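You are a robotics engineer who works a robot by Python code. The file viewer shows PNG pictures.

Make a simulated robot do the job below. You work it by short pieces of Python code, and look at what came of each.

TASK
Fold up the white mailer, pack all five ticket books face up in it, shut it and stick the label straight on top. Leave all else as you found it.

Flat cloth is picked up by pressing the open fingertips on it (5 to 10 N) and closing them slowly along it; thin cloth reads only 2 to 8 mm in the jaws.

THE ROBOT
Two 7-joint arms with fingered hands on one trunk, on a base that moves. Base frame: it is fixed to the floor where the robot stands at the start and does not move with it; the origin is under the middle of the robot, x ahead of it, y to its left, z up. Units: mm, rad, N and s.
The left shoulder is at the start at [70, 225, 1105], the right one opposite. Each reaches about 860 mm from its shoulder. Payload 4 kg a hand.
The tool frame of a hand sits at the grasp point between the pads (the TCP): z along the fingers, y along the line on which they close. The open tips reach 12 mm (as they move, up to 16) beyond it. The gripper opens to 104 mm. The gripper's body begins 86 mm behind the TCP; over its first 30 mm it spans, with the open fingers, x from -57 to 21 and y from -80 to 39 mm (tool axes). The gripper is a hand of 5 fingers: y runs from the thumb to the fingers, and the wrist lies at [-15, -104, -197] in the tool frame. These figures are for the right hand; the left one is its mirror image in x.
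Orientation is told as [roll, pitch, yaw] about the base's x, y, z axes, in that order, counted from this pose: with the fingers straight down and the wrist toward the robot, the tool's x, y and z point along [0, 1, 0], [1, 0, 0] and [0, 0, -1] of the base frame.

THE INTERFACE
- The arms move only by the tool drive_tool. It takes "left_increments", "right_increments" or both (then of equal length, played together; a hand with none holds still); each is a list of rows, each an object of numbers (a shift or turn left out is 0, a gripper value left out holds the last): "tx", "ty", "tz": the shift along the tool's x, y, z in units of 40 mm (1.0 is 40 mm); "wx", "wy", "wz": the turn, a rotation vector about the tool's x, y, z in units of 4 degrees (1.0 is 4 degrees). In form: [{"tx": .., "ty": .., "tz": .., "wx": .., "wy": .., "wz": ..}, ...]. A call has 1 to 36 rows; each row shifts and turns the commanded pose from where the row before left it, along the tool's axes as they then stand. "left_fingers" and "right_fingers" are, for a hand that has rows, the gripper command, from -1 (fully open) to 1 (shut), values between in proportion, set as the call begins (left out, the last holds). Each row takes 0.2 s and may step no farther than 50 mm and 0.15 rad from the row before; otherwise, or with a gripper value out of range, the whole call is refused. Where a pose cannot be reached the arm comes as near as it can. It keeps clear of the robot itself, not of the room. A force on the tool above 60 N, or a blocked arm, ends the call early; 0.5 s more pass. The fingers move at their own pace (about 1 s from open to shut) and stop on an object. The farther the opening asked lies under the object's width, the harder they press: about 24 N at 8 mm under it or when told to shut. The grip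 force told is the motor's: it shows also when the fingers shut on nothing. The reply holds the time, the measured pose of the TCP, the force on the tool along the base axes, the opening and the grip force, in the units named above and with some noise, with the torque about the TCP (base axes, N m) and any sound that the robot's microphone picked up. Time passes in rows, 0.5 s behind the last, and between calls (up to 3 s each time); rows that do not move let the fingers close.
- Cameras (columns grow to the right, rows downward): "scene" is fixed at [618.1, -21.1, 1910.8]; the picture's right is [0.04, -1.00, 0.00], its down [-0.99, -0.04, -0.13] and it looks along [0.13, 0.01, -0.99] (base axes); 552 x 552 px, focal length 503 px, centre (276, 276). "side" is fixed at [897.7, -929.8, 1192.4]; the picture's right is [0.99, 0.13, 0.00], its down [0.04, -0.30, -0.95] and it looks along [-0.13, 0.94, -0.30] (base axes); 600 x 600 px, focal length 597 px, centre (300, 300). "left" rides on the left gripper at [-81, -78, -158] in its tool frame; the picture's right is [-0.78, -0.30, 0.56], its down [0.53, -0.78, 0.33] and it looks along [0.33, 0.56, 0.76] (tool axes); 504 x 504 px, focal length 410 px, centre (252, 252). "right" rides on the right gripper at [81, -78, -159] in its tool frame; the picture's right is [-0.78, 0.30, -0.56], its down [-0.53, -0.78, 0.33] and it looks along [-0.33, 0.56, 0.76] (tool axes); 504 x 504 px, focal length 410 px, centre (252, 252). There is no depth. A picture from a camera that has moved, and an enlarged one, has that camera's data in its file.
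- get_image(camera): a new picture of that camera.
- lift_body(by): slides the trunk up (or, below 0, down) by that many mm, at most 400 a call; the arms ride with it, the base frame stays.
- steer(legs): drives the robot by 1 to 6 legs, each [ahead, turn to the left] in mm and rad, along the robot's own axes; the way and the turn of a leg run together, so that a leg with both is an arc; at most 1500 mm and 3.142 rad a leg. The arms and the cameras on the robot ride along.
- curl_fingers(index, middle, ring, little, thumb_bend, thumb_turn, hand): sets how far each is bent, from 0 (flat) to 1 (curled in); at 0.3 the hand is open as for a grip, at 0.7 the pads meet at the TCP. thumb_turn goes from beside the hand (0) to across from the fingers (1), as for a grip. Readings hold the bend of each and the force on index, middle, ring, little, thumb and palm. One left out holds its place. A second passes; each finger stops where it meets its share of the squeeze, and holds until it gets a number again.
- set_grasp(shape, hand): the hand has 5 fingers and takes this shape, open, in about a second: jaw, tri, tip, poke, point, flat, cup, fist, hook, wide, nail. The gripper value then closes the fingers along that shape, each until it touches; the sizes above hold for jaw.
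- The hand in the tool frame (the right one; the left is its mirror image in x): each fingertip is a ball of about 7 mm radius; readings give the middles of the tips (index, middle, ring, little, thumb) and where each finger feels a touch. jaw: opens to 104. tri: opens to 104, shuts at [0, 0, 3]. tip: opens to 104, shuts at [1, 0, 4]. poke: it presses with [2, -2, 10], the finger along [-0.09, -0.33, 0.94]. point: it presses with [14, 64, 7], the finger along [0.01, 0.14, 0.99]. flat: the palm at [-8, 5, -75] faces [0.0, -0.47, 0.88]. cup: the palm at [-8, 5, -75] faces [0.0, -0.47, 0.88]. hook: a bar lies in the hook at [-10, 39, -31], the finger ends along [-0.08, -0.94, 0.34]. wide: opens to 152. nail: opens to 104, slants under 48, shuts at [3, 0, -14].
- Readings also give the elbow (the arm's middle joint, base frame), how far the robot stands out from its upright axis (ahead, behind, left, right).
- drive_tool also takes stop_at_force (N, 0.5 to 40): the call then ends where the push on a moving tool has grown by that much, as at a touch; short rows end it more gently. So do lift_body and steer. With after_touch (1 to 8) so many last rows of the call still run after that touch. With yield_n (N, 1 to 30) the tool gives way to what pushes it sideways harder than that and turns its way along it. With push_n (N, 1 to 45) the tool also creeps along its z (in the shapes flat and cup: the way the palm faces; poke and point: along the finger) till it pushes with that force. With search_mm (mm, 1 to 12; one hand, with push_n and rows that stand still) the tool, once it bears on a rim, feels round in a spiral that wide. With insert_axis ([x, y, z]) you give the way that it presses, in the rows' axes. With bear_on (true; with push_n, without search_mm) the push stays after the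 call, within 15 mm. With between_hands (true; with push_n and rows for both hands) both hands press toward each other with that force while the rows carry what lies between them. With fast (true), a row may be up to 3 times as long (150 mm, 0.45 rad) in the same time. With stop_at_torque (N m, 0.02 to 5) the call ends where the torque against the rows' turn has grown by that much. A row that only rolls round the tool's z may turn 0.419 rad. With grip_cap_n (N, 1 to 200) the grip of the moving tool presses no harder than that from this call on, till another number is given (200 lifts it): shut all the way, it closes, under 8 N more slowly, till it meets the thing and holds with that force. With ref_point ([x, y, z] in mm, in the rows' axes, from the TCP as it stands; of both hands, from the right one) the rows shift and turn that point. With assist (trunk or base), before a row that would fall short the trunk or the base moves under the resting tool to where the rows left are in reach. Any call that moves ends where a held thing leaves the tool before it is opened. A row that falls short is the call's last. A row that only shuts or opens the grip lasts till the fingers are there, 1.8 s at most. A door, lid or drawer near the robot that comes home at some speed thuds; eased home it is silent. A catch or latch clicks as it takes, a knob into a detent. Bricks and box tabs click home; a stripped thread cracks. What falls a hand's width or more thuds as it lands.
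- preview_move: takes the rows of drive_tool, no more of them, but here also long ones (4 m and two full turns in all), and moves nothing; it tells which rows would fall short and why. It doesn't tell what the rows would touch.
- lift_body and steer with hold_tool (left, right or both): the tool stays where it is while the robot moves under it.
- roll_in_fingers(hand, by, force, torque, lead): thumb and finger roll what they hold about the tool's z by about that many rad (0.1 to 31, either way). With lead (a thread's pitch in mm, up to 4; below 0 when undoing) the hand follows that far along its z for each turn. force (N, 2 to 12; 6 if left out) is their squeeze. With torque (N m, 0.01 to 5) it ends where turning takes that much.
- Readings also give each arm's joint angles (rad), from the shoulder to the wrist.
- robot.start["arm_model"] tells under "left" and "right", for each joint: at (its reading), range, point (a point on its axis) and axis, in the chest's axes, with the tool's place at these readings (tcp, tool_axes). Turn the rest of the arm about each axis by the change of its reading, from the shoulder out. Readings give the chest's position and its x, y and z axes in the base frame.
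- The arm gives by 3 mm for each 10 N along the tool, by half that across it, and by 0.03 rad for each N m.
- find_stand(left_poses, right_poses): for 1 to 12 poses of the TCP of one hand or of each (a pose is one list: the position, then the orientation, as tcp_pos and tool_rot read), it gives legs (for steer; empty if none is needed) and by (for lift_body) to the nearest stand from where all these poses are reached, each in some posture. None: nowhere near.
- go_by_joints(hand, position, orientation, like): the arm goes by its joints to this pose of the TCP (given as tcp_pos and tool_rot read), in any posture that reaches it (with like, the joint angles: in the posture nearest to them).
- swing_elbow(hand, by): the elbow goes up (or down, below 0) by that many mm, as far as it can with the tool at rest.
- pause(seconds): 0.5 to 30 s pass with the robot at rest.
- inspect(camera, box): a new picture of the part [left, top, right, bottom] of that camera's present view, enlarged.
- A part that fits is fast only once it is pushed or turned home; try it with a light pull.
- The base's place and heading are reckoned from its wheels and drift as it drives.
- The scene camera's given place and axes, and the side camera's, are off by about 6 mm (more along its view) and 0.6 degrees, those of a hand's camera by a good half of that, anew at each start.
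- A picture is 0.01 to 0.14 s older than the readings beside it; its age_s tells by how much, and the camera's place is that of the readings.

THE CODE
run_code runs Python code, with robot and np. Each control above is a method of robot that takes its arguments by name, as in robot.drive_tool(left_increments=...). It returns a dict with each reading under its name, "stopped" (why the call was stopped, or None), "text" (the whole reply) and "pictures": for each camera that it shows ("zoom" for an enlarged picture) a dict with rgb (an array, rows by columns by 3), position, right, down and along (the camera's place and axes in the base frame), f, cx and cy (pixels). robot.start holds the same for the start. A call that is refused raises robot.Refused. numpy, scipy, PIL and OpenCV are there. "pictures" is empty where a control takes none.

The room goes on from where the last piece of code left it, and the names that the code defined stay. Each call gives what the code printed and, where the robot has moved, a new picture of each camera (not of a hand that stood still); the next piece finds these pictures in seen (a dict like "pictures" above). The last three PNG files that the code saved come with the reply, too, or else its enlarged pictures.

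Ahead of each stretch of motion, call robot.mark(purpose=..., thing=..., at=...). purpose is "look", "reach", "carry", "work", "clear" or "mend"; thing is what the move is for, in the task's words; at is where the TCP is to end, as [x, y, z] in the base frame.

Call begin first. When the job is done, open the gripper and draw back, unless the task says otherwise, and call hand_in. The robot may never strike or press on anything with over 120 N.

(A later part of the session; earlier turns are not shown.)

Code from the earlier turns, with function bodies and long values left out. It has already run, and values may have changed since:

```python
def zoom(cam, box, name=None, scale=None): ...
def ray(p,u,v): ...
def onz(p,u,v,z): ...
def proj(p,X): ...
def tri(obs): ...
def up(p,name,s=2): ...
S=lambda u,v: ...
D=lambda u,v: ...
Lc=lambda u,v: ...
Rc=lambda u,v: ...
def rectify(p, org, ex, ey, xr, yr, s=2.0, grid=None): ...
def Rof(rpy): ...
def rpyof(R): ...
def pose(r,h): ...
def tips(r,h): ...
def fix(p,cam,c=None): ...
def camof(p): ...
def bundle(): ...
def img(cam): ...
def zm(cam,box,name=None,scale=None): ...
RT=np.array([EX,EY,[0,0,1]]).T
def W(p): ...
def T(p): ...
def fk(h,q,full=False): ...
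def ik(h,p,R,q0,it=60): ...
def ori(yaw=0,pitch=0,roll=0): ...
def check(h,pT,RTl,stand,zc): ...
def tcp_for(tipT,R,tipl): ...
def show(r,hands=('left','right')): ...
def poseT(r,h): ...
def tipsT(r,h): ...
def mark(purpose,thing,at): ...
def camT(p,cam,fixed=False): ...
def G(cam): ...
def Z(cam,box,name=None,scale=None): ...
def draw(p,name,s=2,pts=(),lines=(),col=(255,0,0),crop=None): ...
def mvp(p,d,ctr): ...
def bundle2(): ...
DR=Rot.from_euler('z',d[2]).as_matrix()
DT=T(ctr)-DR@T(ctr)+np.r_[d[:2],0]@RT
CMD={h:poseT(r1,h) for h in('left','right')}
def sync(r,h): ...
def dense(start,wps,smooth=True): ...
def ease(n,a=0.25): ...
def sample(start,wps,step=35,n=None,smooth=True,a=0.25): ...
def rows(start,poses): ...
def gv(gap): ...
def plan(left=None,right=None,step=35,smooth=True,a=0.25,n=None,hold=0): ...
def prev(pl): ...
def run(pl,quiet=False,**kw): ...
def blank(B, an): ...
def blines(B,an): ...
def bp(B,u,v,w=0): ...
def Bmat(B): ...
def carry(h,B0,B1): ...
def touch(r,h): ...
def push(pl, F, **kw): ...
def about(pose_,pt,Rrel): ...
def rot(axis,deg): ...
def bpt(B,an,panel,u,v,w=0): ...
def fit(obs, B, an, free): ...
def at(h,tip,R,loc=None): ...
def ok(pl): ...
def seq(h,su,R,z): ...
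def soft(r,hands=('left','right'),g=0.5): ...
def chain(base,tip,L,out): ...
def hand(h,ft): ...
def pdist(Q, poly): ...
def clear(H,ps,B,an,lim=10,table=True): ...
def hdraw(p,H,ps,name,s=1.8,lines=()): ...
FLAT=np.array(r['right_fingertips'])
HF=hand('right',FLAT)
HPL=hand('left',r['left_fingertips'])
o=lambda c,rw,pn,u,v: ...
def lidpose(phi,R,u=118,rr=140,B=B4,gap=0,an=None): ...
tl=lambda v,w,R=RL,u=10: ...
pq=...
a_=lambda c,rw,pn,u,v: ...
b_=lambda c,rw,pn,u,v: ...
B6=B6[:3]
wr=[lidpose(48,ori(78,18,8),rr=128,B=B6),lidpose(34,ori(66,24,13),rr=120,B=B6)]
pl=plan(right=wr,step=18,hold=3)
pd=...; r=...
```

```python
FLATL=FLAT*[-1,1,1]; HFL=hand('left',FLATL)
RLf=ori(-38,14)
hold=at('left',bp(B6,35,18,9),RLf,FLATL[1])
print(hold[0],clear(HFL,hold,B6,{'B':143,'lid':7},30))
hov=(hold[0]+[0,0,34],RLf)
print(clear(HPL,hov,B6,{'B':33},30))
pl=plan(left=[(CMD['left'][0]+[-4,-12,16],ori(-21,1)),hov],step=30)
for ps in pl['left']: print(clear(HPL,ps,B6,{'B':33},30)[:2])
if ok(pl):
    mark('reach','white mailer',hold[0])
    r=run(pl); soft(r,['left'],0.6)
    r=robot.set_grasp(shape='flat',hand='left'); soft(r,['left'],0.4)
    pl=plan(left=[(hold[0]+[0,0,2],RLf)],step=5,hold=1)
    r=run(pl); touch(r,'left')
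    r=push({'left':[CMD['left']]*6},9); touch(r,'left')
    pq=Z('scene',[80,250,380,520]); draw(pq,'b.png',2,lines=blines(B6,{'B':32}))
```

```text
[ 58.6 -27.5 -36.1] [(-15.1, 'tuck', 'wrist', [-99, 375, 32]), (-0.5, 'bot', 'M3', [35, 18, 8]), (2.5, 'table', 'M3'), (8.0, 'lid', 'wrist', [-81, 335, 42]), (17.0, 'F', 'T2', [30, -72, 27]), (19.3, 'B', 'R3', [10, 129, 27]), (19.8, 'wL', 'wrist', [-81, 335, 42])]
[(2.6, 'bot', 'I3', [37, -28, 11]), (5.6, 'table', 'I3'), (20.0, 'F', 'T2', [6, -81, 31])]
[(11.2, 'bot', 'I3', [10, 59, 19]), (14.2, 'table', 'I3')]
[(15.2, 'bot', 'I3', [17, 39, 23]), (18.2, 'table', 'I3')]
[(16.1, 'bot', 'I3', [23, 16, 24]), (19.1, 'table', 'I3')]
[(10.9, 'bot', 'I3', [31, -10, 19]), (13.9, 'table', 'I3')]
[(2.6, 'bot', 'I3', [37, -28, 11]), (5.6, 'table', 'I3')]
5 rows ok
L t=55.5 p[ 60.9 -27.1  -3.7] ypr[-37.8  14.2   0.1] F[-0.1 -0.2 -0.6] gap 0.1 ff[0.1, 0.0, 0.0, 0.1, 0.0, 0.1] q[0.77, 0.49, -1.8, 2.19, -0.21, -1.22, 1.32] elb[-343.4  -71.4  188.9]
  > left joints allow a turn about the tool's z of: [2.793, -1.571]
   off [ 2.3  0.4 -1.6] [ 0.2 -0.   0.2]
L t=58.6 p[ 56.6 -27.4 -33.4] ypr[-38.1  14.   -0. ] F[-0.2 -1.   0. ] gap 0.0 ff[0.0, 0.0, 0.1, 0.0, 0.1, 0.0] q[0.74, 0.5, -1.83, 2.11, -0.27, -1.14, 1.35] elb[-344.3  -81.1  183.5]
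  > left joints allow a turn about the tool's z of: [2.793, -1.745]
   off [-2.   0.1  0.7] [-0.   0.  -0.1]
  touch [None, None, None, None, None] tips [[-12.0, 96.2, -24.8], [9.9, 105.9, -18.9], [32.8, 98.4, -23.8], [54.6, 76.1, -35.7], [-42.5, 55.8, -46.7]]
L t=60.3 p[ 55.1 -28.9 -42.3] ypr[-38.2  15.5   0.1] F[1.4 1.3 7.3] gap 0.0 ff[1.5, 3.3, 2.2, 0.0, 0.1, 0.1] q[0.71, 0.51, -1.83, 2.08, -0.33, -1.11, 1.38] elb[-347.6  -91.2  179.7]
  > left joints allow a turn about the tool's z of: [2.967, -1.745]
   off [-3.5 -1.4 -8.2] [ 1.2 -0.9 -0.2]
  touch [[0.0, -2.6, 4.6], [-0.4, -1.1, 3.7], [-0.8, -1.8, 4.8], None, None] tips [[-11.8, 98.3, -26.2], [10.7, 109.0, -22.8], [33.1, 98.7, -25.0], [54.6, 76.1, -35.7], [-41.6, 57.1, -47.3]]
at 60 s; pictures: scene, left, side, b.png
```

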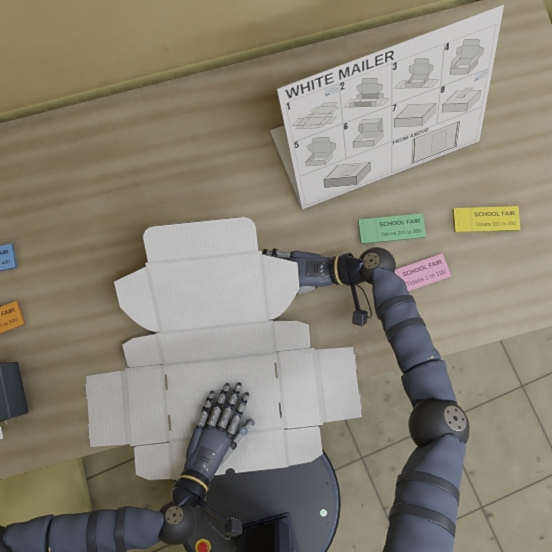

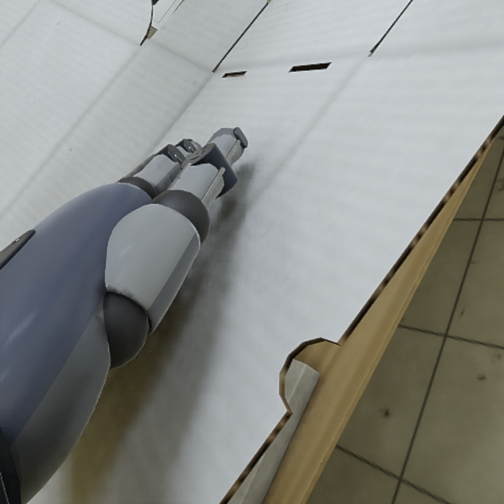

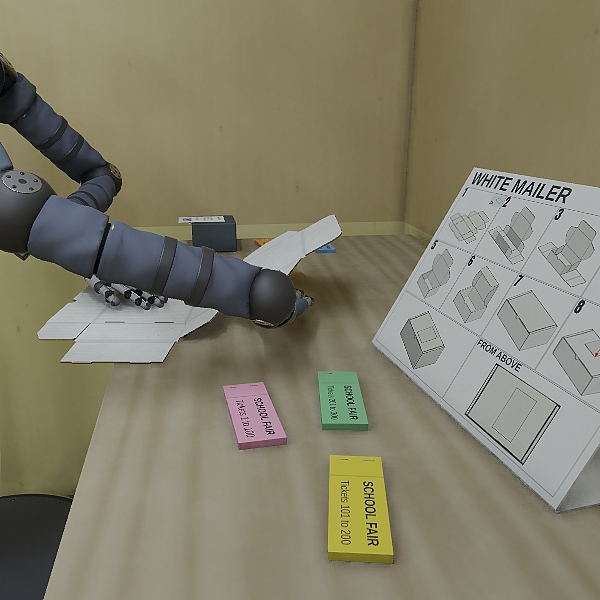

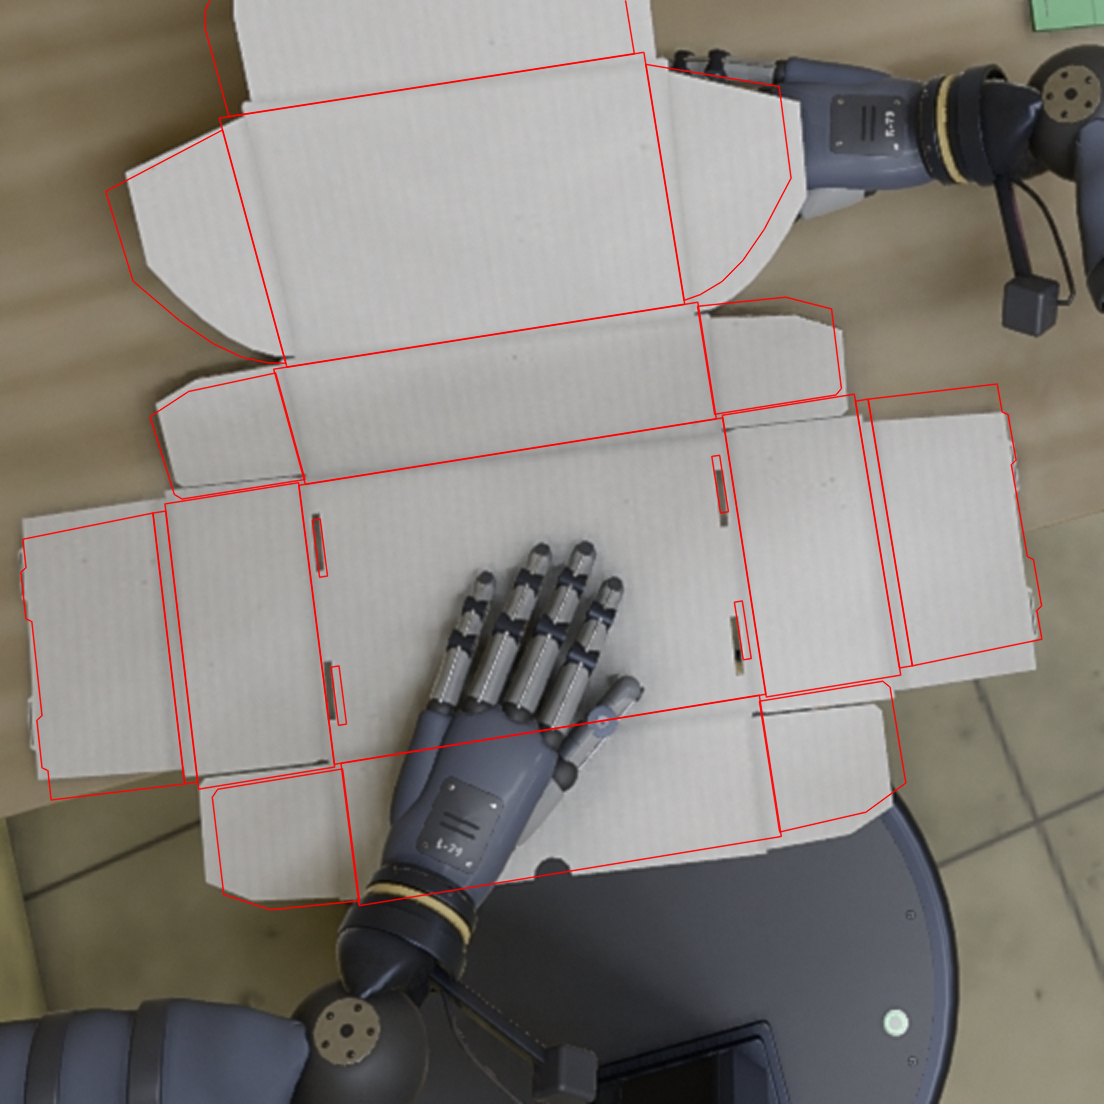

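```python
a_=lambda c,rw,pn,u,v:(pq,c/2,rw/2,pn,u,v,1.5)
B7,an7=fit([a_(317,543,'bot',-114.4,41),a_(330,690,'bot',-114.4,-41),a_(722,497,'bot',114.4,41),a_(737,645,'bot',114.4,-41),a_(1003,413,'iR',279.6,72),a_(22,519,'iL',-279.6,72),a_(125,173,'wL',-178,275),a_(799,101,'wR',178,275),a_(843,328,'eBR',191,137),a_(1036,669,'iR',279.6,-72)],B6,{'B':32},['X','Y','yaw','B','lid'])
B7=B7[:3]
def forearm(r,h):
    p,R=poseT(r,h); w=p+R@np.array([15 if h=='left' else -15,-104,-197.]); e=DR@T(r[h+'_elbow'])+DT
    return (np.array([w+(e-w)*t for t in np.linspace(0,1,9)]),np.linspace(42,58,9),['fore']*9)
I3=(np.zeros(3),np.eye(3))
HL=hand('left',r['left_fingertips'])
for phi in(130,135,140,145): print(phi,clear(HL,poseT(r,'left'),B7,{'B':phi,'lid':4},20,False)[:4],clear(forearm(r,'left'),I3,B7,{'B':phi,'lid':4},20,False))
way=[(40,ori(66,22,11),122,112),(52,ori(74,18,8),122,106),(66,ori(82,14,4),118,102),(82,ori(88,10,0),112,100),(100,ori(90,8,-4),106,100),(118,ori(90,8,-10),102,100),(131,ori(90,8,-14),100,100),(141,ori(90,8,-18),100,100)]
wr=[lidpose(phi,R,rr=rr,u=u,B=B7,an={'B':phi,'lid':3}) for phi,R,rr,u in way]
for w,x in zip(wr,way): print(x[0],w[0],clear(HF,w,B7,{'B':x[0],'lid':3},12))
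pl=plan(right=wr,step=20,hold=5); ok(pl)
```

```text
fit {'X': 71.8, 'Y': 41.8, 'yaw': -9.0, 'B': 30.6, 'lid': -0.6} res mm [0.8 0.4 0.7 0.3 1.1 0.3 0.1 0.1 1.  0.3]
130 [(-1.3, 'bot', 'R3', [9, 21, 7]), (11.2, 'F', 'T2', [33, -73, 21])] []
135 [(-1.3, 'bot', 'R3', [9, 21, 7]), (11.2, 'F', 'T2', [33, -73, 21])] []
140 [(-1.3, 'bot', 'R3', [9, 21, 7]), (11.2, 'F', 'T2', [33, -73, 21])] []
145 [(-1.3, 'bot', 'R3', [9, 21, 7]), (-1.1, 'tuck', 'wrist', [-93, 375, 46]), (11.2, 'F', 'T2', [33, -73, 21]), (18.0, 'lid', 'wrist', [-76, 335, 54])] [(2.9, 'tuck', 'fore', [-93, 375, 46])]
40 [251.7 213.5   1.7] [(0.0, 'wR', 'palm', [182, 225, -14]), (2.2, 'lid', 'T3', [112, 200, -12])]
52 [246.4 202.7  26. ] [(-0.0, 'lid', 'T3', [106, 200, -10]), (0.9, 'wR', 'T3', [114, 201, -11])]
66 [240.7 186.4  44.3] [(0.0, 'lid', 'T3', [102, 196, -10]), (1.8, 'wR', 'T3', [110, 198, -12])]
82 [235.2 163.5  55.1] [(0.0, 'lid', 'T3', [100, 189, -10]), (3.3, 'wR', 'T3', [107, 192, -13])]
100 [230.9 135.   55.6] [(-0.0, 'lid', 'T3', [100, 184, -9]), (4.0, 'wR', 'T3', [107, 185, -13])]
118 [226.8 109.6  48.3] [(0.0, 'lid', 'T3', [100, 180, -9]), (4.1, 'wR', 'T3', [107, 180, -13])]
131 [224.3  93.7  38.6] [(0.0, 'lid', 'T3', [100, 177, -10]), (4.0, 'wR', 'T3', [107, 178, -13])]
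141 [222.7  83.1  30.6] [(0.0, 'lid', 'T3', [100, 178, -10]), (3.9, 'wR', 'T3', [107, 177, -13]), (11.5, 'B', 'I3', [54, 153, -20])]
18 rows ok
at 60 s; pictures: scene, side
```

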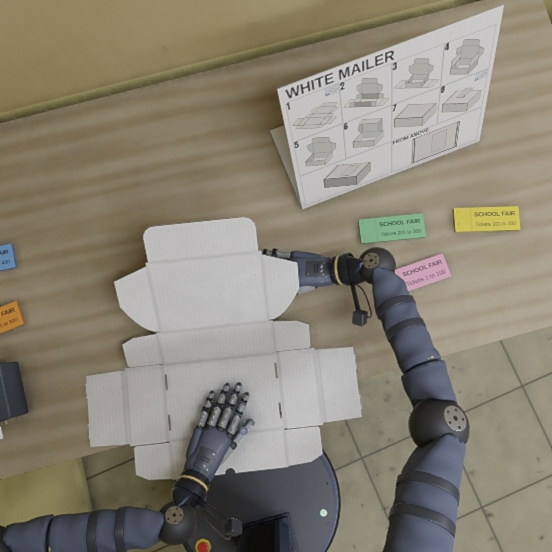

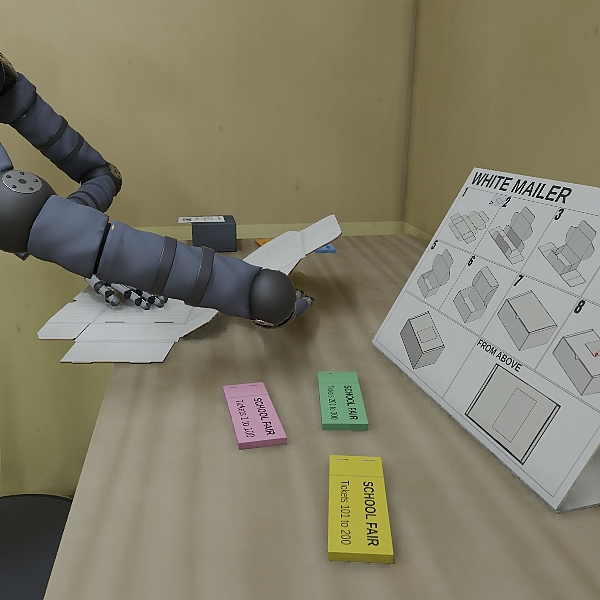

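```python
way[-1]=(142,ori(90,8,-18),100,100)
wr=[lidpose(phi,R,rr=rr,u=u,B=B7,an={'B':phi,'lid':3}) for phi,R,rr,u in way]
pl=plan(right=wr,step=18,hold=6)
mark('work','white mailer',wr[-1][0])
r=run(pl); touch(r,'right'); show(r,['left'])
pd=Z('side',[0,120,300,420]); draw(pd,'a.png',1.8,lines=blines(B7,{'B':142,'lid':3}))
pq=Z('scene',[80,280,380,552]); draw(pq,'b.png',2,lines=blines(B7,{'B':142,'lid':3}));
```

```text
R t=64.8 p[221.8  82.4  31. ] ypr[ 89.2   8.4 -17.8] F[2.  4.3 5.3] gap 96.1 ff[0.0, 0.0, 0.0, 0.0, 7.7, 0.0] q[0.68, 1.2, -1.17, 1.94, 1.78, -0.6, -1.31] elb[ 545.  -197.1  303.4]
  > right joints allow a turn about the tool's z of: [0.349, -3.665]
   off [-0.7  0.5  1.7] [-0.2  0.4 -0.8]
  touch [None, None, None, None, [6.4, 3.1, 6.6]] tips [[11.6, 96.9, -25.0], [-11.0, 107.4, -19.7], [-32.7, 96.7, -24.3], [-55.4, 74.6, -37.2], [38.6, 57.1, -46.9]]
L t=64.8 p[ 56.5 -27.4 -39.1] ypr[-38.3  16.2   0.3] F[ 0.3  0.9 10.9] gap 95.6 ff[1.0, 6.3, 3.5, 0.0, 0.0, 0.0] q[0.71, 0.51, -1.83, 2.09, -0.35, -1.12, 1.38] elb[-347.9  -89.9  177.4]
  > right joints allow a turn about the tool's z of: [0.349, -3.665]
at 65 s; pictures: scene, right, left, side, a.png, b.png
```

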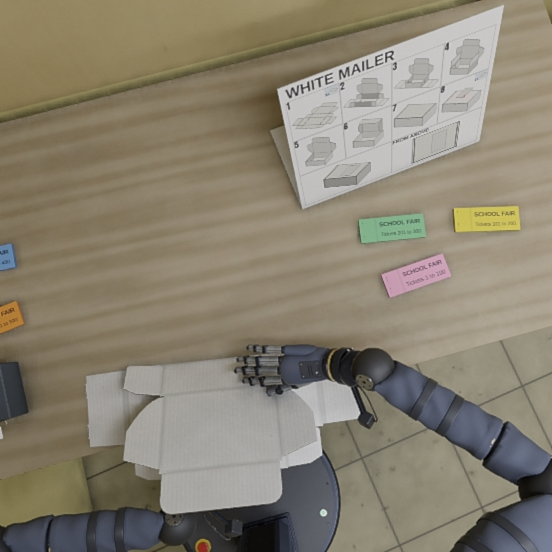

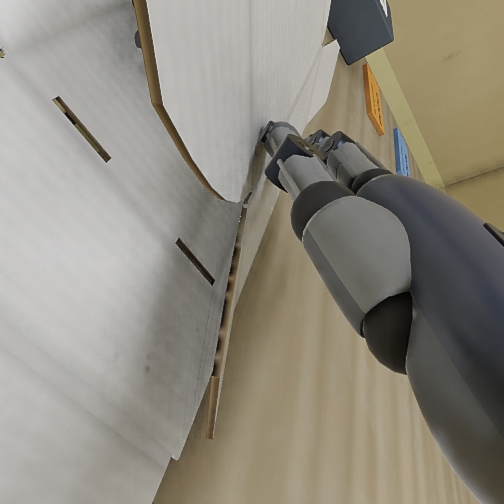

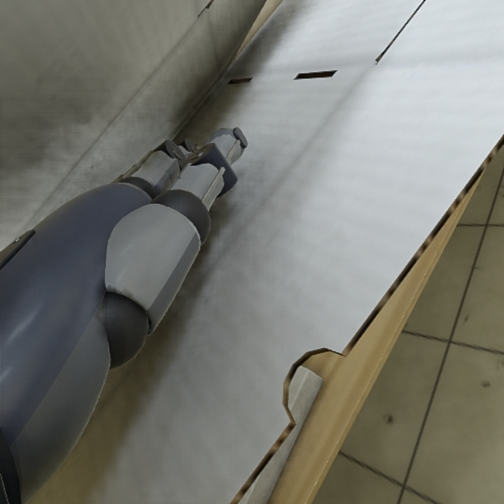

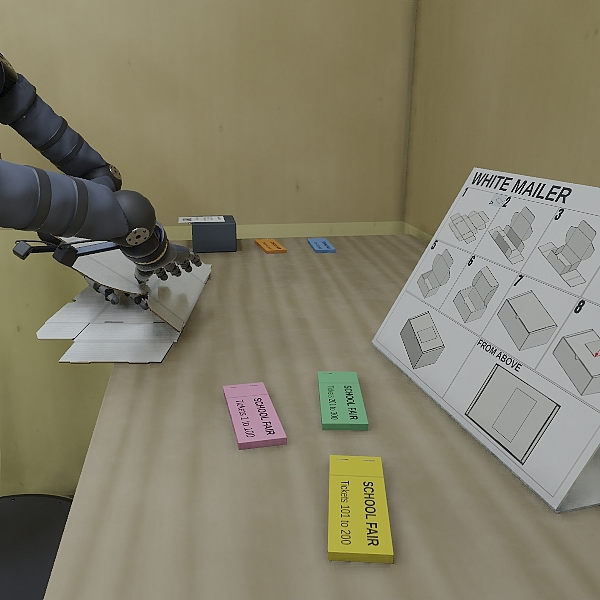

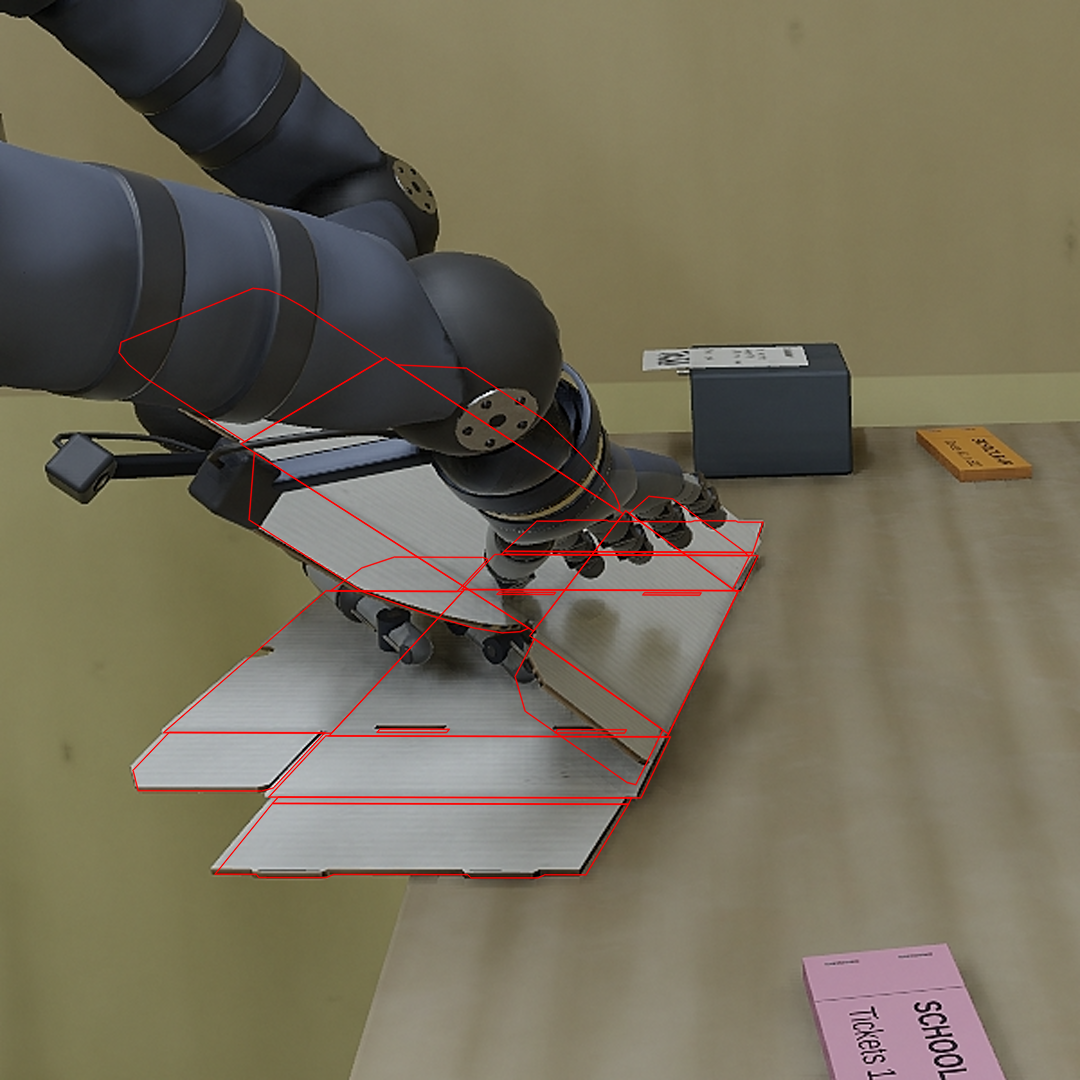

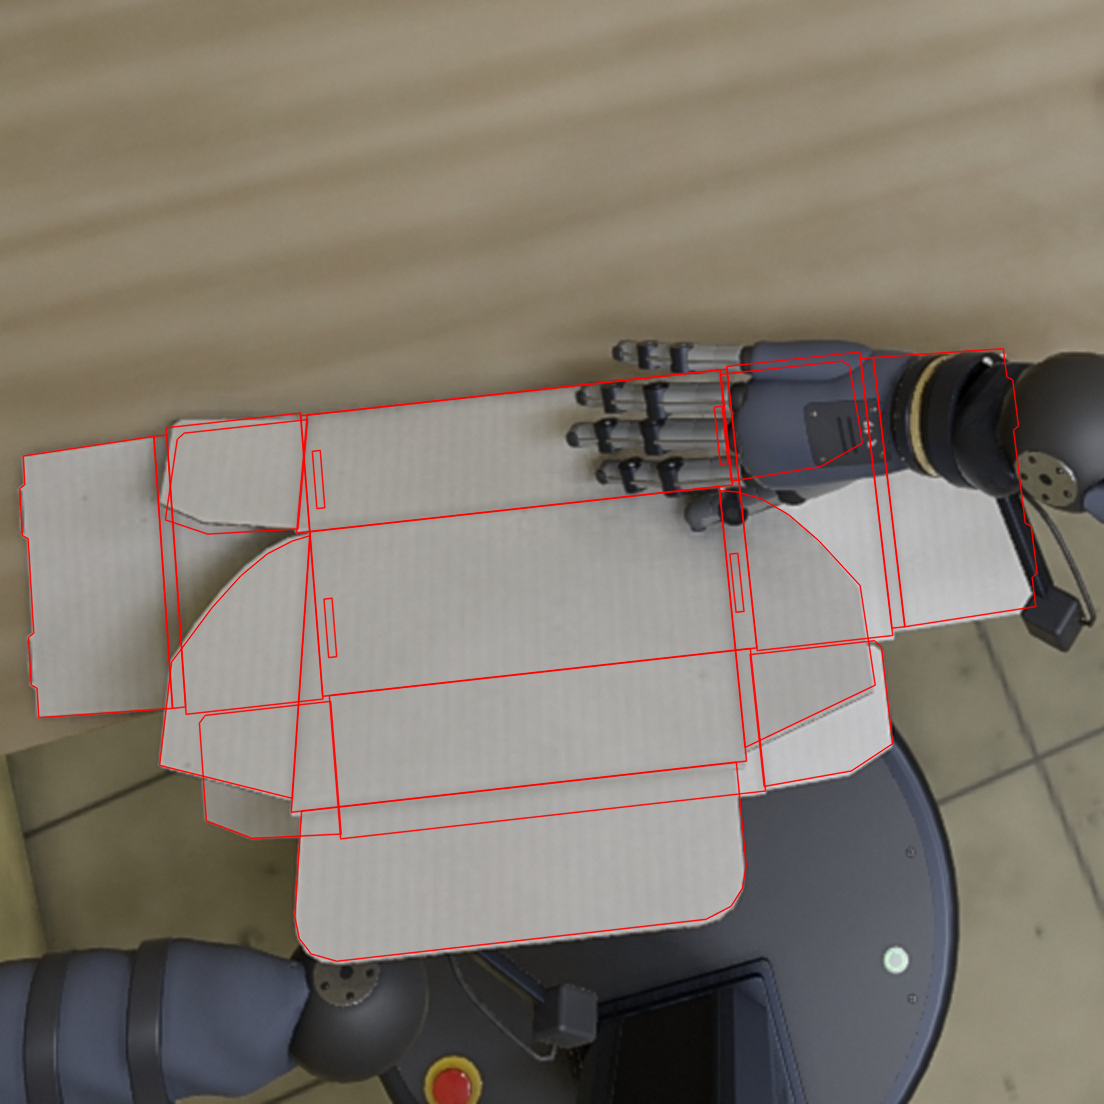

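```python
way=[(125,ori(90,8,-12),100,102),(105,ori(90,8,-5),104,106),(85,ori(88,10,0),108,112),(66,ori(82,14,4),110,118)]
wr=[lidpose(phi,R,rr=rr,u=u,B=B7,an={'B':phi,'lid':1}) for phi,R,rr,u in way]
pl=plan(right=wr,step=18,hold=3)
mark('clear','white mailer',wr[-1][0])
r=run(pl); touch(r,'right'); show(r,['left'])
pd=Z('side',[20,100,340,420]); draw(pd,'a.png',1.8,lines=blines(B7,{'B':75}))
pq=Z('scene',[80,250,380,520]); draw(pq,'b.png',2,lines=blines(B7,{'B':75}));
```

```text
R t=67.5 p[256.1 181.7  36.4] ypr[81.9 14.   3.6] F[ 0.4 -0.2 -0.8] gap 96.1 ff[0.0, 0.0, 0.0, 0.0, 0.5, 0.0] q[0.89, 0.87, -1.1, 1.25, 2.11, -1.15, -1.41] elb[ 485.2 -106.4  269.5]
  > right joints allow a turn about the tool's z of: [0.698, -1.92]
   off [-0.1 -0.3  0.3] [ 0.4 -0.1 -0.2]
  touch [None, None, None, None, [7.8, 4.6, -2.4]] tips [[11.6, 96.9, -25.0], [-11.0, 107.4, -19.7], [-32.7, 96.7, -24.3], [-55.4, 74.6, -37.2], [42.3, 56.4, -47.0]]
L t=67.5 p[ 56.5 -29.3 -40.8] ypr[-38.6  16.    0.1] F[-0.2 -1.7  9.3] gap 0.1 ff[0.0, 8.5, 0.4, 0.0, 0.0, 0.0] q[0.71, 0.51, -1.83, 2.09, -0.34, -1.11, 1.38] elb[-349.3  -92.4  177.3]
  > right joints allow a turn about the tool's z of: [0.698, -1.92]
at 68 s; pictures: scene, right, left, side, a.png, b.png
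```

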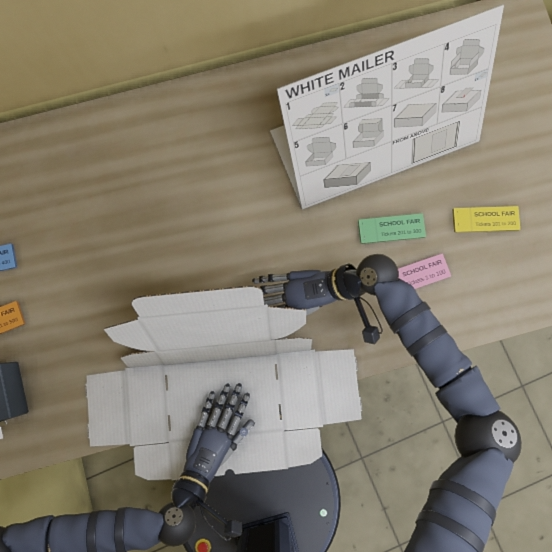

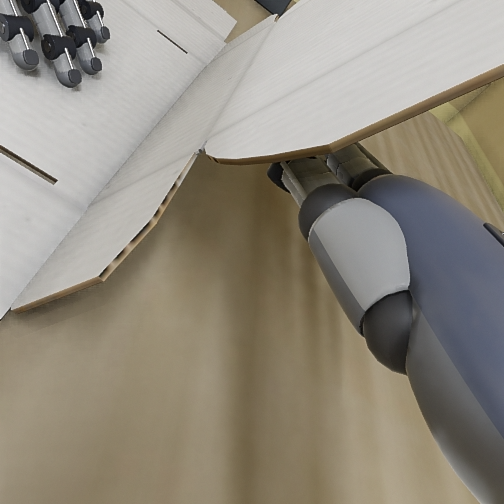

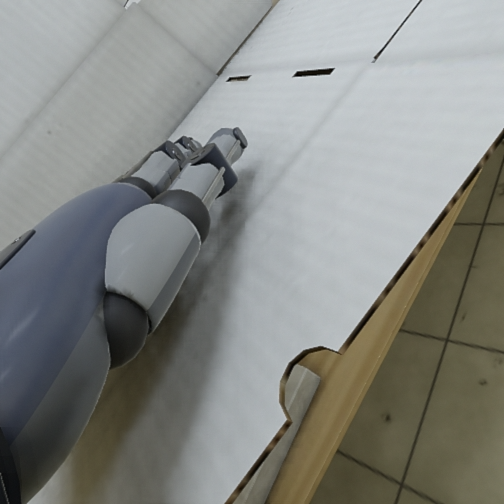

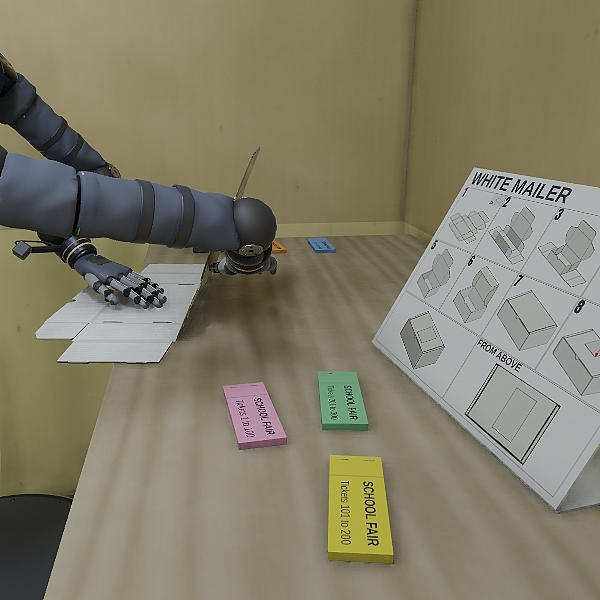

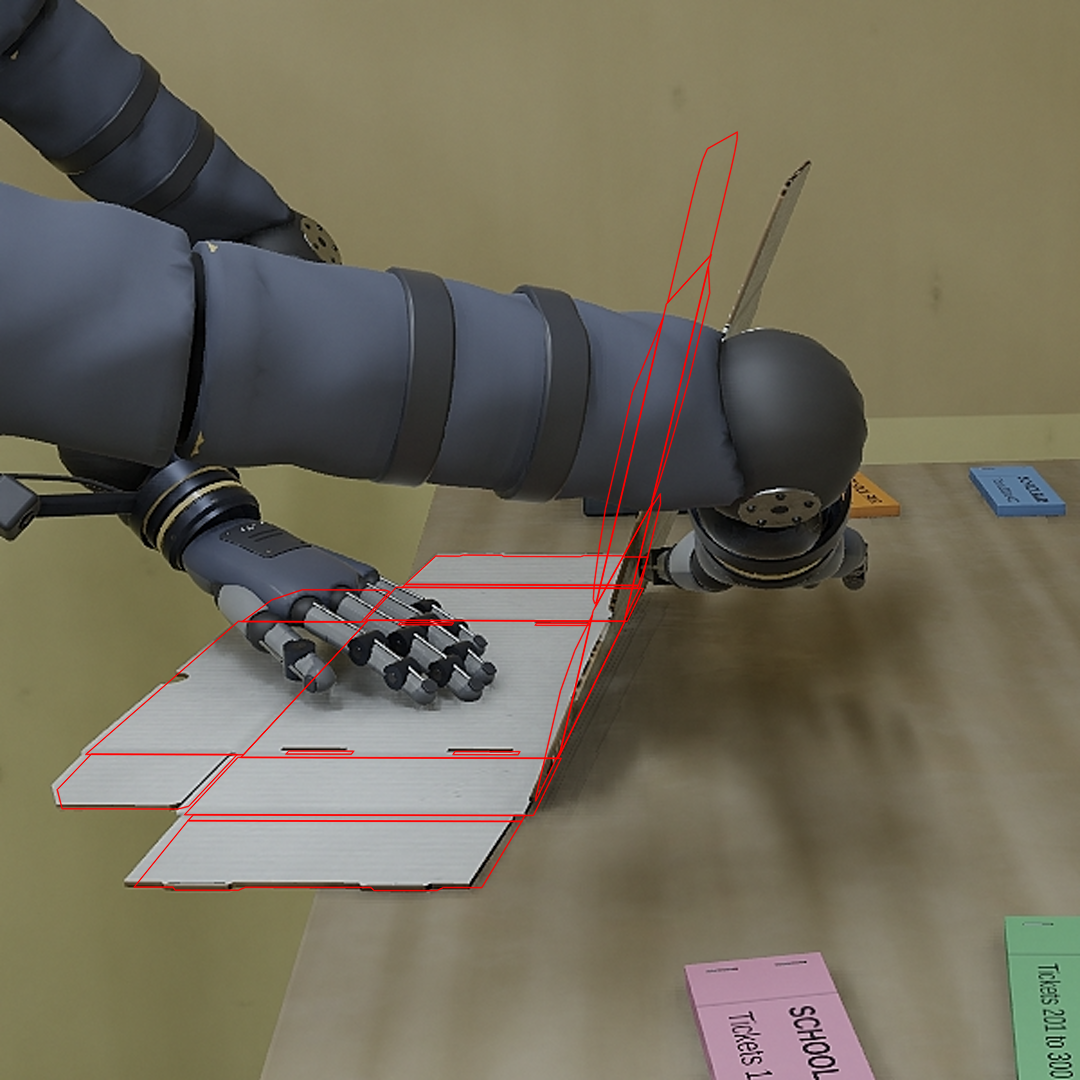

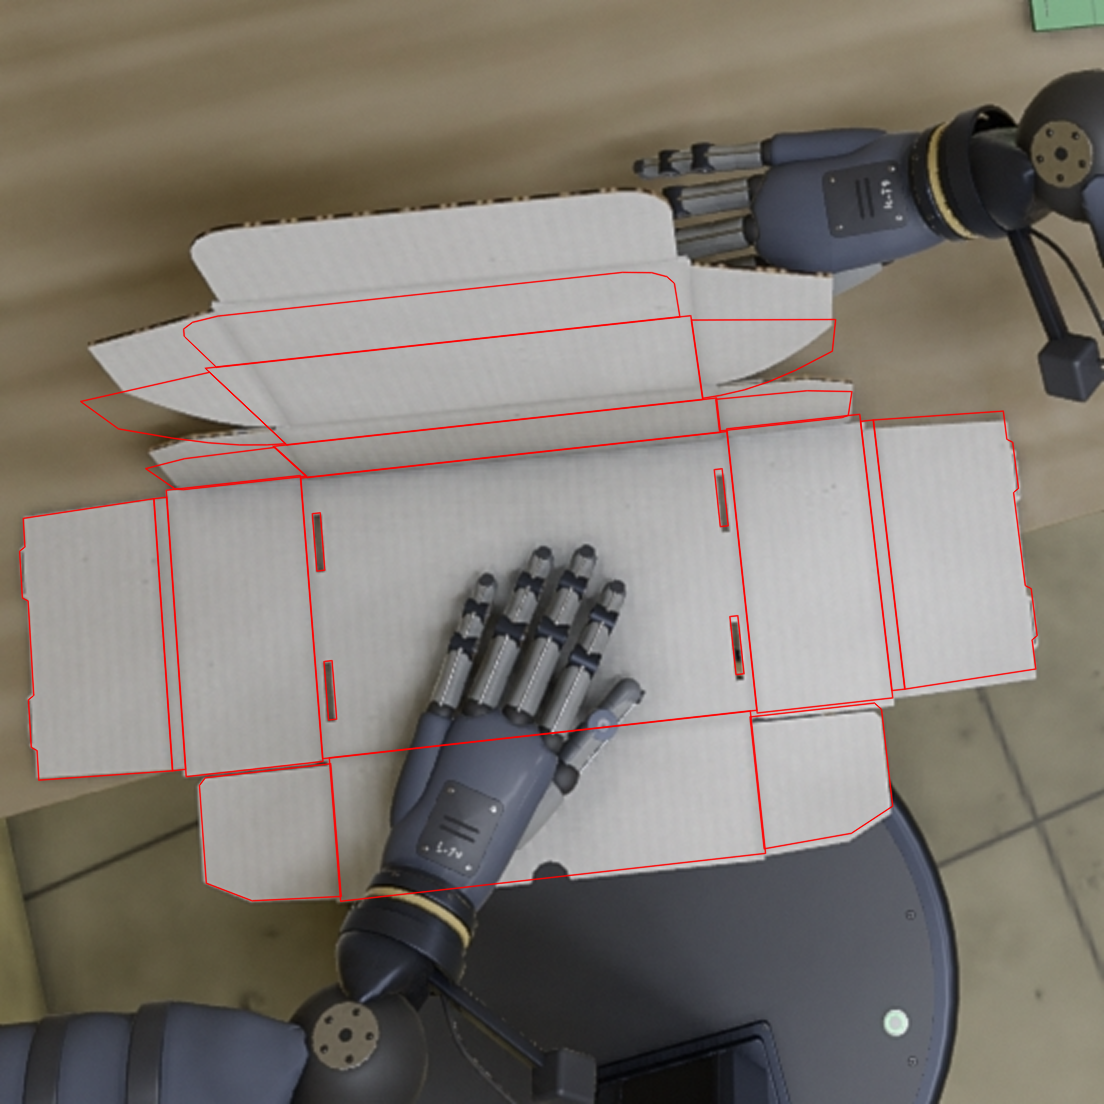

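```python
for s_ in (1,4,4):
    r=robot.pause(seconds=s_); print(r['time'],np.array(r['right_ft_force'])@RT,r['right_finger forces'],r['right_moment'])
```

```text
68.5 [-0.6 -1.   1. ] [0.0, 0.0, 0.1, 0.0, 0.1, 0.0] [0.02, -0.01, 0.01]
72.6 [ 0.6  0.  -0.3] [0.1, 0.0, 0.0, 0.0, 0.1, 0.0] [0.02, 0.01, 0.01]
76.6 [ 0.  -0.6  0.9] [0.1, 0.1, 0.0, 0.1, 0.2, 0.1] [0.01, 0.03, 0.01]
at 77 s; pictures: scene, side
```

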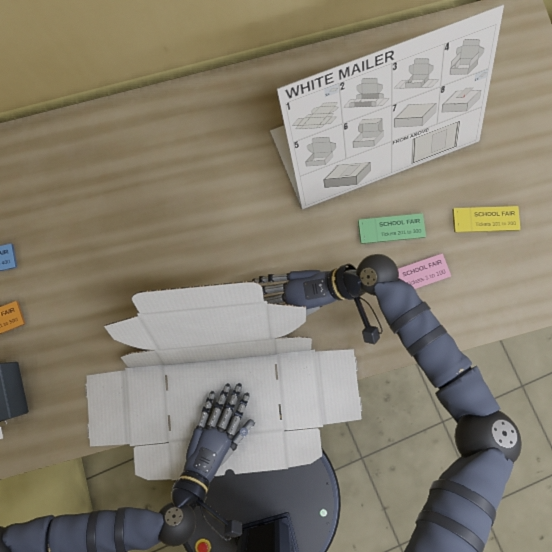

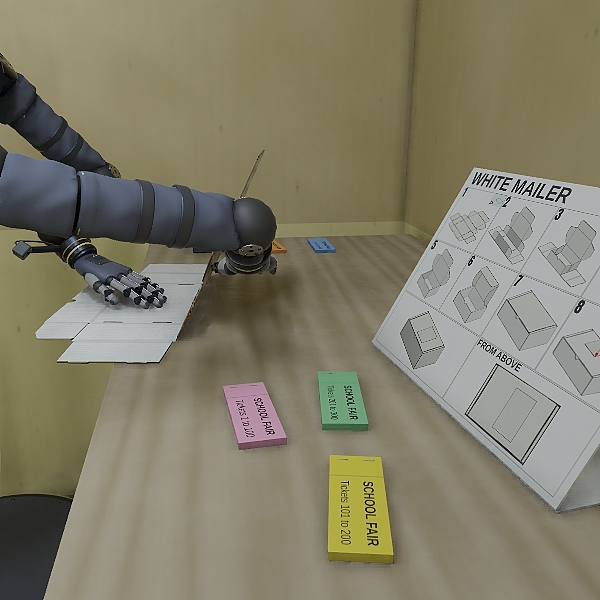

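```python
B8=(71.5,40.3,-9.5); AN={'B':63}
def contact(h,H,loc,R,B,an,panel,u,v,on=None,side=-1,gap=0):
    # put the hand point loc over (u,v) of the panel, on its outer (side=-1) or inner side, just touching
    M=blank(B,an)[1][panel];n=side*M[:3,2];ps=at(h,(M@np.array([u,v,side*45,1]))[:3],R,loc);on=on or [panel]
    for _ in range(7):
        c=[x for x in clear(H,ps,B,an,999,False) if x[1] in on][0][0]; ps=(ps[0]-n*(c-gap),R)
    return ps
def hh(H1,p1,H2,p2):
    A=p1[0]+H1[0]@p1[1].T;Bq=p2[0]+H2[0]@p2[1].T;D=np.linalg.norm(A[:,None]-Bq,axis=-1)-H1[1][:,None]-H2[1];i,j=np.unravel_index(D.argmin(),D.shape);return round(float(D[i,j])),H1[2][i],H2[2][j]
RLo=ori(-72,14); holdO=at('left',bp(B8,176,28,9),RLo,FLATL[1])
print(clear(HFL,holdO,B8,dict(AN,iR=145),20))
sched=[(0,ori(25,22,0),262,-50),(25,ori(25,22,0),262,-50),(50,ori(25,20,0),262,-48),(75,ori(25,16,0),262,-45),(100,ori(25,12,0),260,-40),(122,ori(25,8,0),258,-30),(143,ori(25,5,0),256,-15)]
wr=[]
for psi,R,u,v in sched:
    an=dict(AN,iR=psi);ps=contact('right',HF,FLAT[0],R,B8,an,'iR',u,v);wr.append(ps)
    print(psi,ps[0],clear(HF,ps,B8,an,15),hh(HF,ps,HFL,holdO),check('right',*ps,(15,-355,0),1255)[:24])
```

```text
[(-0.5, 'oR', 'M3', [176, 28, 8]), (2.5, 'table', 'M3'), (3.2, 'iR', 'I3', [227, 3, 11]), (9.1, 'bot', 'L3', [124, 51, 17]), (15.2, 'rR', 'M3', [199, 28, 23])]
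0 [ 366.2 -120.3  -74.7] [(-0.0, 'iR', 'I2', [280, -77, -8])] (91, 'I3', 'I3') err 0 0.00 margin 0.37 q
25 [ 364.6 -120.   -40.9] [(0.0, 'iR', 'I2', [277, -70, -9])] (87, 'I3', 'I3') err 0 0.00 margin 0.39 q
50 [ 352.8 -117.7  -13.8] [(0.0, 'iR', 'I3', [262, -48, -8])] (80, 'M3', 'I3') err 0 0.00 margin 0.34 q
75 [ 334.1 -114.7    7.9] [(0.0, 'iR', 'I3', [262, -45, -8])] (68, 'M3', 'I3') err 0 0.00 margin 0.20 q
100 [ 311.6 -108.6   17.7] [(-0.0, 'iR', 'I3', [260, -40, -8])] (50, 'I3', 'T3') err 0 0.00 margin 0.10 q
122 [294.1 -98.   18.6] [(-0.0, 'iR', 'I3', [258, -30, -8])] (32, 'M3', 'I3') err 0 0.00 margin 0.05 q
143 [281.8 -82.3  12. ] [(0.0, 'iR', 'I3', [256, -15, -8])] (12, 'I3', 'I2') err 0 0.00 margin 0.05 q
at 77 s; pictures: none, as the robot has not moved
```

```python
sched=[(0,ori(28,22,0),260,-48),(25,ori(30,21,0),260,-48),(50,ori(34,19,0),260,-46),(75,ori(40,16,0),260,-42),(100,ori(46,12,0),260,-36),(122,ori(52,8,0),260,-26),(143,ori(56,5,0),262,-14)]
wr=[]
for psi,R,u,v in sched:
    an=dict(AN,iR=psi);ps=contact('right',HF,FLAT[0],R,B8,an,'iR',u,v);wr.append(ps)
    print(psi,ps[0],clear(HF,ps,B8,an,10),hh(HF,ps,HFL,holdO),check('right',*ps,(15,-355,0),1255)[:24])
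under=(wr[0][0]-[0,0,8],wr[0][1])
soft(r,['right'],0.5)
pm,Rm=poseT(r,'left'); CMD['left']=(pm+[0,0,-5],RLf)   # loaded: estimate only
app=plan(right=[([375,172,52],ori(76,14,3)),([440,40,55],ori(52,16)),([425,-130,5],ori(34,20)),(under[0]+[28,-52,0],under[1]),under],
         left=[(CMD['left'][0]+[2,0,20],ori(-39,14)),(holdO[0]+[-30,0,22],ori(-64,14)),(holdO[0]+[0,0,10],RLo)],step=40)
for a,b in zip(app['right'],app['left']): print(a[0],clear(HF,a,B8,AN,15)[:2],'|',clear(HFL,b,B8,AN,12)[:2])
ok(app)
```

```text
0 [ 368.  -115.6  -76. ] [(-0.0, 'iR', 'I2', [280, -74, -9])] (89, 'I3', 'I3') err 0 0.00 margin 0.31 q
25 [ 369.3 -114.5  -40. ] [(0.0, 'iR', 'I2', [277, -67, -9])] (83, 'M3', 'I3') err 0 0.00 margin 0.30 q
50 [ 362.7 -108.4  -13.8] [(-0.0, 'iR', 'I3', [260, -46, -8])] (74, 'M3', 'I3') err 0 0.00 margin 0.28 q
75 [351.5 -97.    6. ] [(-0.0, 'iR', 'I3', [260, -42, -8])] (60, 'M3', 'I3') err 0 0.00 margin 0.35 q
100 [336.4 -82.3  17.7] [(-0.0, 'iR', 'I3', [260, -36, -8])] (44, 'M3', 'I3') err 0 0.00 margin 0.30 q
122 [325.1 -62.9  20.9] [(0.0, 'iR', 'M3', [256, -1, -8])] (28, 'M3', 'I2') err 0 0.00 margin 0.30 q
143 [313.8 -43.4  18.6] [(-0.0, 'iR', 'M3', [260, 11, -8])] (14, 'M3', 'M2') err 0 0.00 margin 0.32 q
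[270.2 181.7  38.4] [(-3.1, 'wR', 'T3', [130, 192, -6]), (11.2, 'lid', 'T3', [130, 192, -6])] | [(-6.3, 'bot', 'M3', [35, 22, 2]), (-3.3, 'table', 'M3')]
[291.4 181.1  41.5] [(-1.4, 'wR', 'T3', [151, 196, -8])] | [(-0.2, 'bot', 'M3', [36, 22, 8]), (2.8, 'table', 'M3')]
[318.3 179.6  45.4] [(4.1, 'wR', 'T3', [177, 201, -10])] | [(6.9, 'bot', 'M3', [37, 21, 15]), (9.9, 'table', 'M3')]
[348.1 176.7  49.4] [] | [(10.7, 'bot', 'M3', [40, 21, 19])]
[373.6 172.3  51.9] [] | []
[394.6 158.6  53.1] [] | []
[414.3 129.5  54. ] [] | []
[430.   92.4  54.6] [] | []
[438.9  55.   55. ] [] | []
[439.8  22.2  54.3] [] | []
[438.4 -13.5  49.5] [] | []
[435.9 -50.3  41. ] [] | []
[432.5 -84.9  29.6] [] | []
[ 428.4 -113.9   16.1] [] | []
[ 423.7 -134.3    0.2] [] | []
[ 416.  -151.4  -34.5] [] | []
[ 405.2 -164.   -71.9] [] | []
[ 394.1 -167.   -84. ] [] | []
[ 383.4 -151.5  -84. ] [] | []
[ 374.2 -130.8  -84. ] [(12.8, 'iR', 'I2', [283, -81, -19])] | [(11.0, 'oR', 'M3', [172, 29, 19])]
[ 368.  -115.6  -84. ] [(7.9, 'iR', 'I2', [280, -74, -17])] | [(9.5, 'oR', 'M3', [176, 28, 18])]
21 rows ok
at 77 s; pictures: scene, side
```

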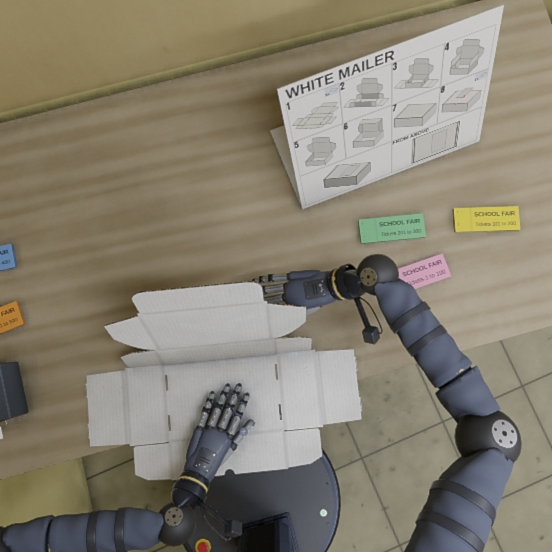

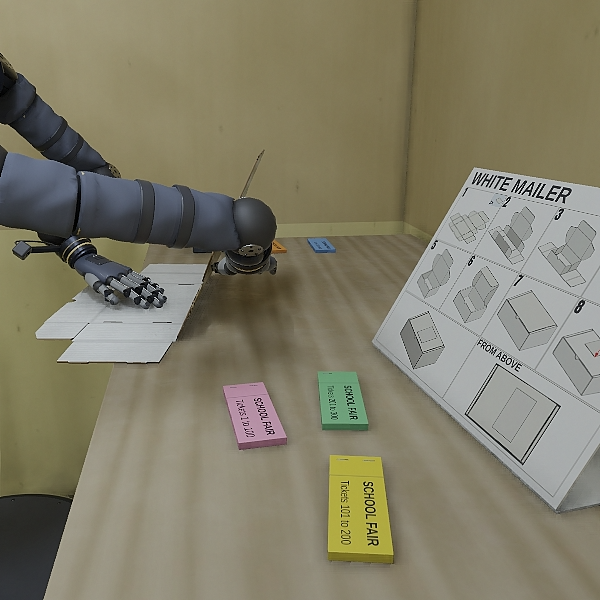

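```python
app=plan(right=[([300,192,42],ori(80,14,3)),([378,176,52],ori(76,14,3)),([440,40,55],ori(52,16)),([425,-130,5],ori(34,20)),(under[0]+[28,-52,0],under[1]),under],
         left=[(CMD['left'][0]+[2,0,22],ori(-39,14)),(holdO[0]+[-30,0,22],ori(-64,14)),(holdO[0]+[0,0,10],RLo)],step=42)
if ok(app):
    mark('reach','white mailer',under[0])
    r=run(app); sync(r,'left'); soft(r,['right'],0.5)
    pq=Z('scene',[80,250,380,520]); draw(pq,'b.png',2,lines=blines(B8,AN));
```

```text
21 rows ok
L t=82.3 p[158.   -3.6 -26.5] ypr[-72.   13.6  -0.1] F[-0.1 -0.3  0.2] gap 0.1 ff[0.0, 0.0, 0.1, 0.0, 0.1, 0.0] q[1.09, 0.26, -1.96, 1.81, 0.2, -0.55, 1.02] elb[-271.3    2.9  253. ]
R t=82.3 p[ 367.7 -113.9  -84.7] ypr[28.2 21.8  0.1] F[ 0.2 -0.2 -0.3] gap 96.1 ff[0.1, 0.1, 0.1, 0.0, 0.1, 0.1] q[-0.82, 0.21, 0.56, 1.87, 1.7, -0.89, -1.57] elb[ 318.7 -508.1  178. ]
  > left joints allow a turn about the tool's z of: [1.745, -1.745]
  > right joints allow a turn about the tool's z of: [0.873, -4.712]
   off [-0.5 -1.3 -0.4] [-0.2  0.3 -0. ]
   off [-0.3  1.6 -0.7] [-0.2 -0.   0.2]
at 82 s; pictures: scene, right, left, side, b.png
```

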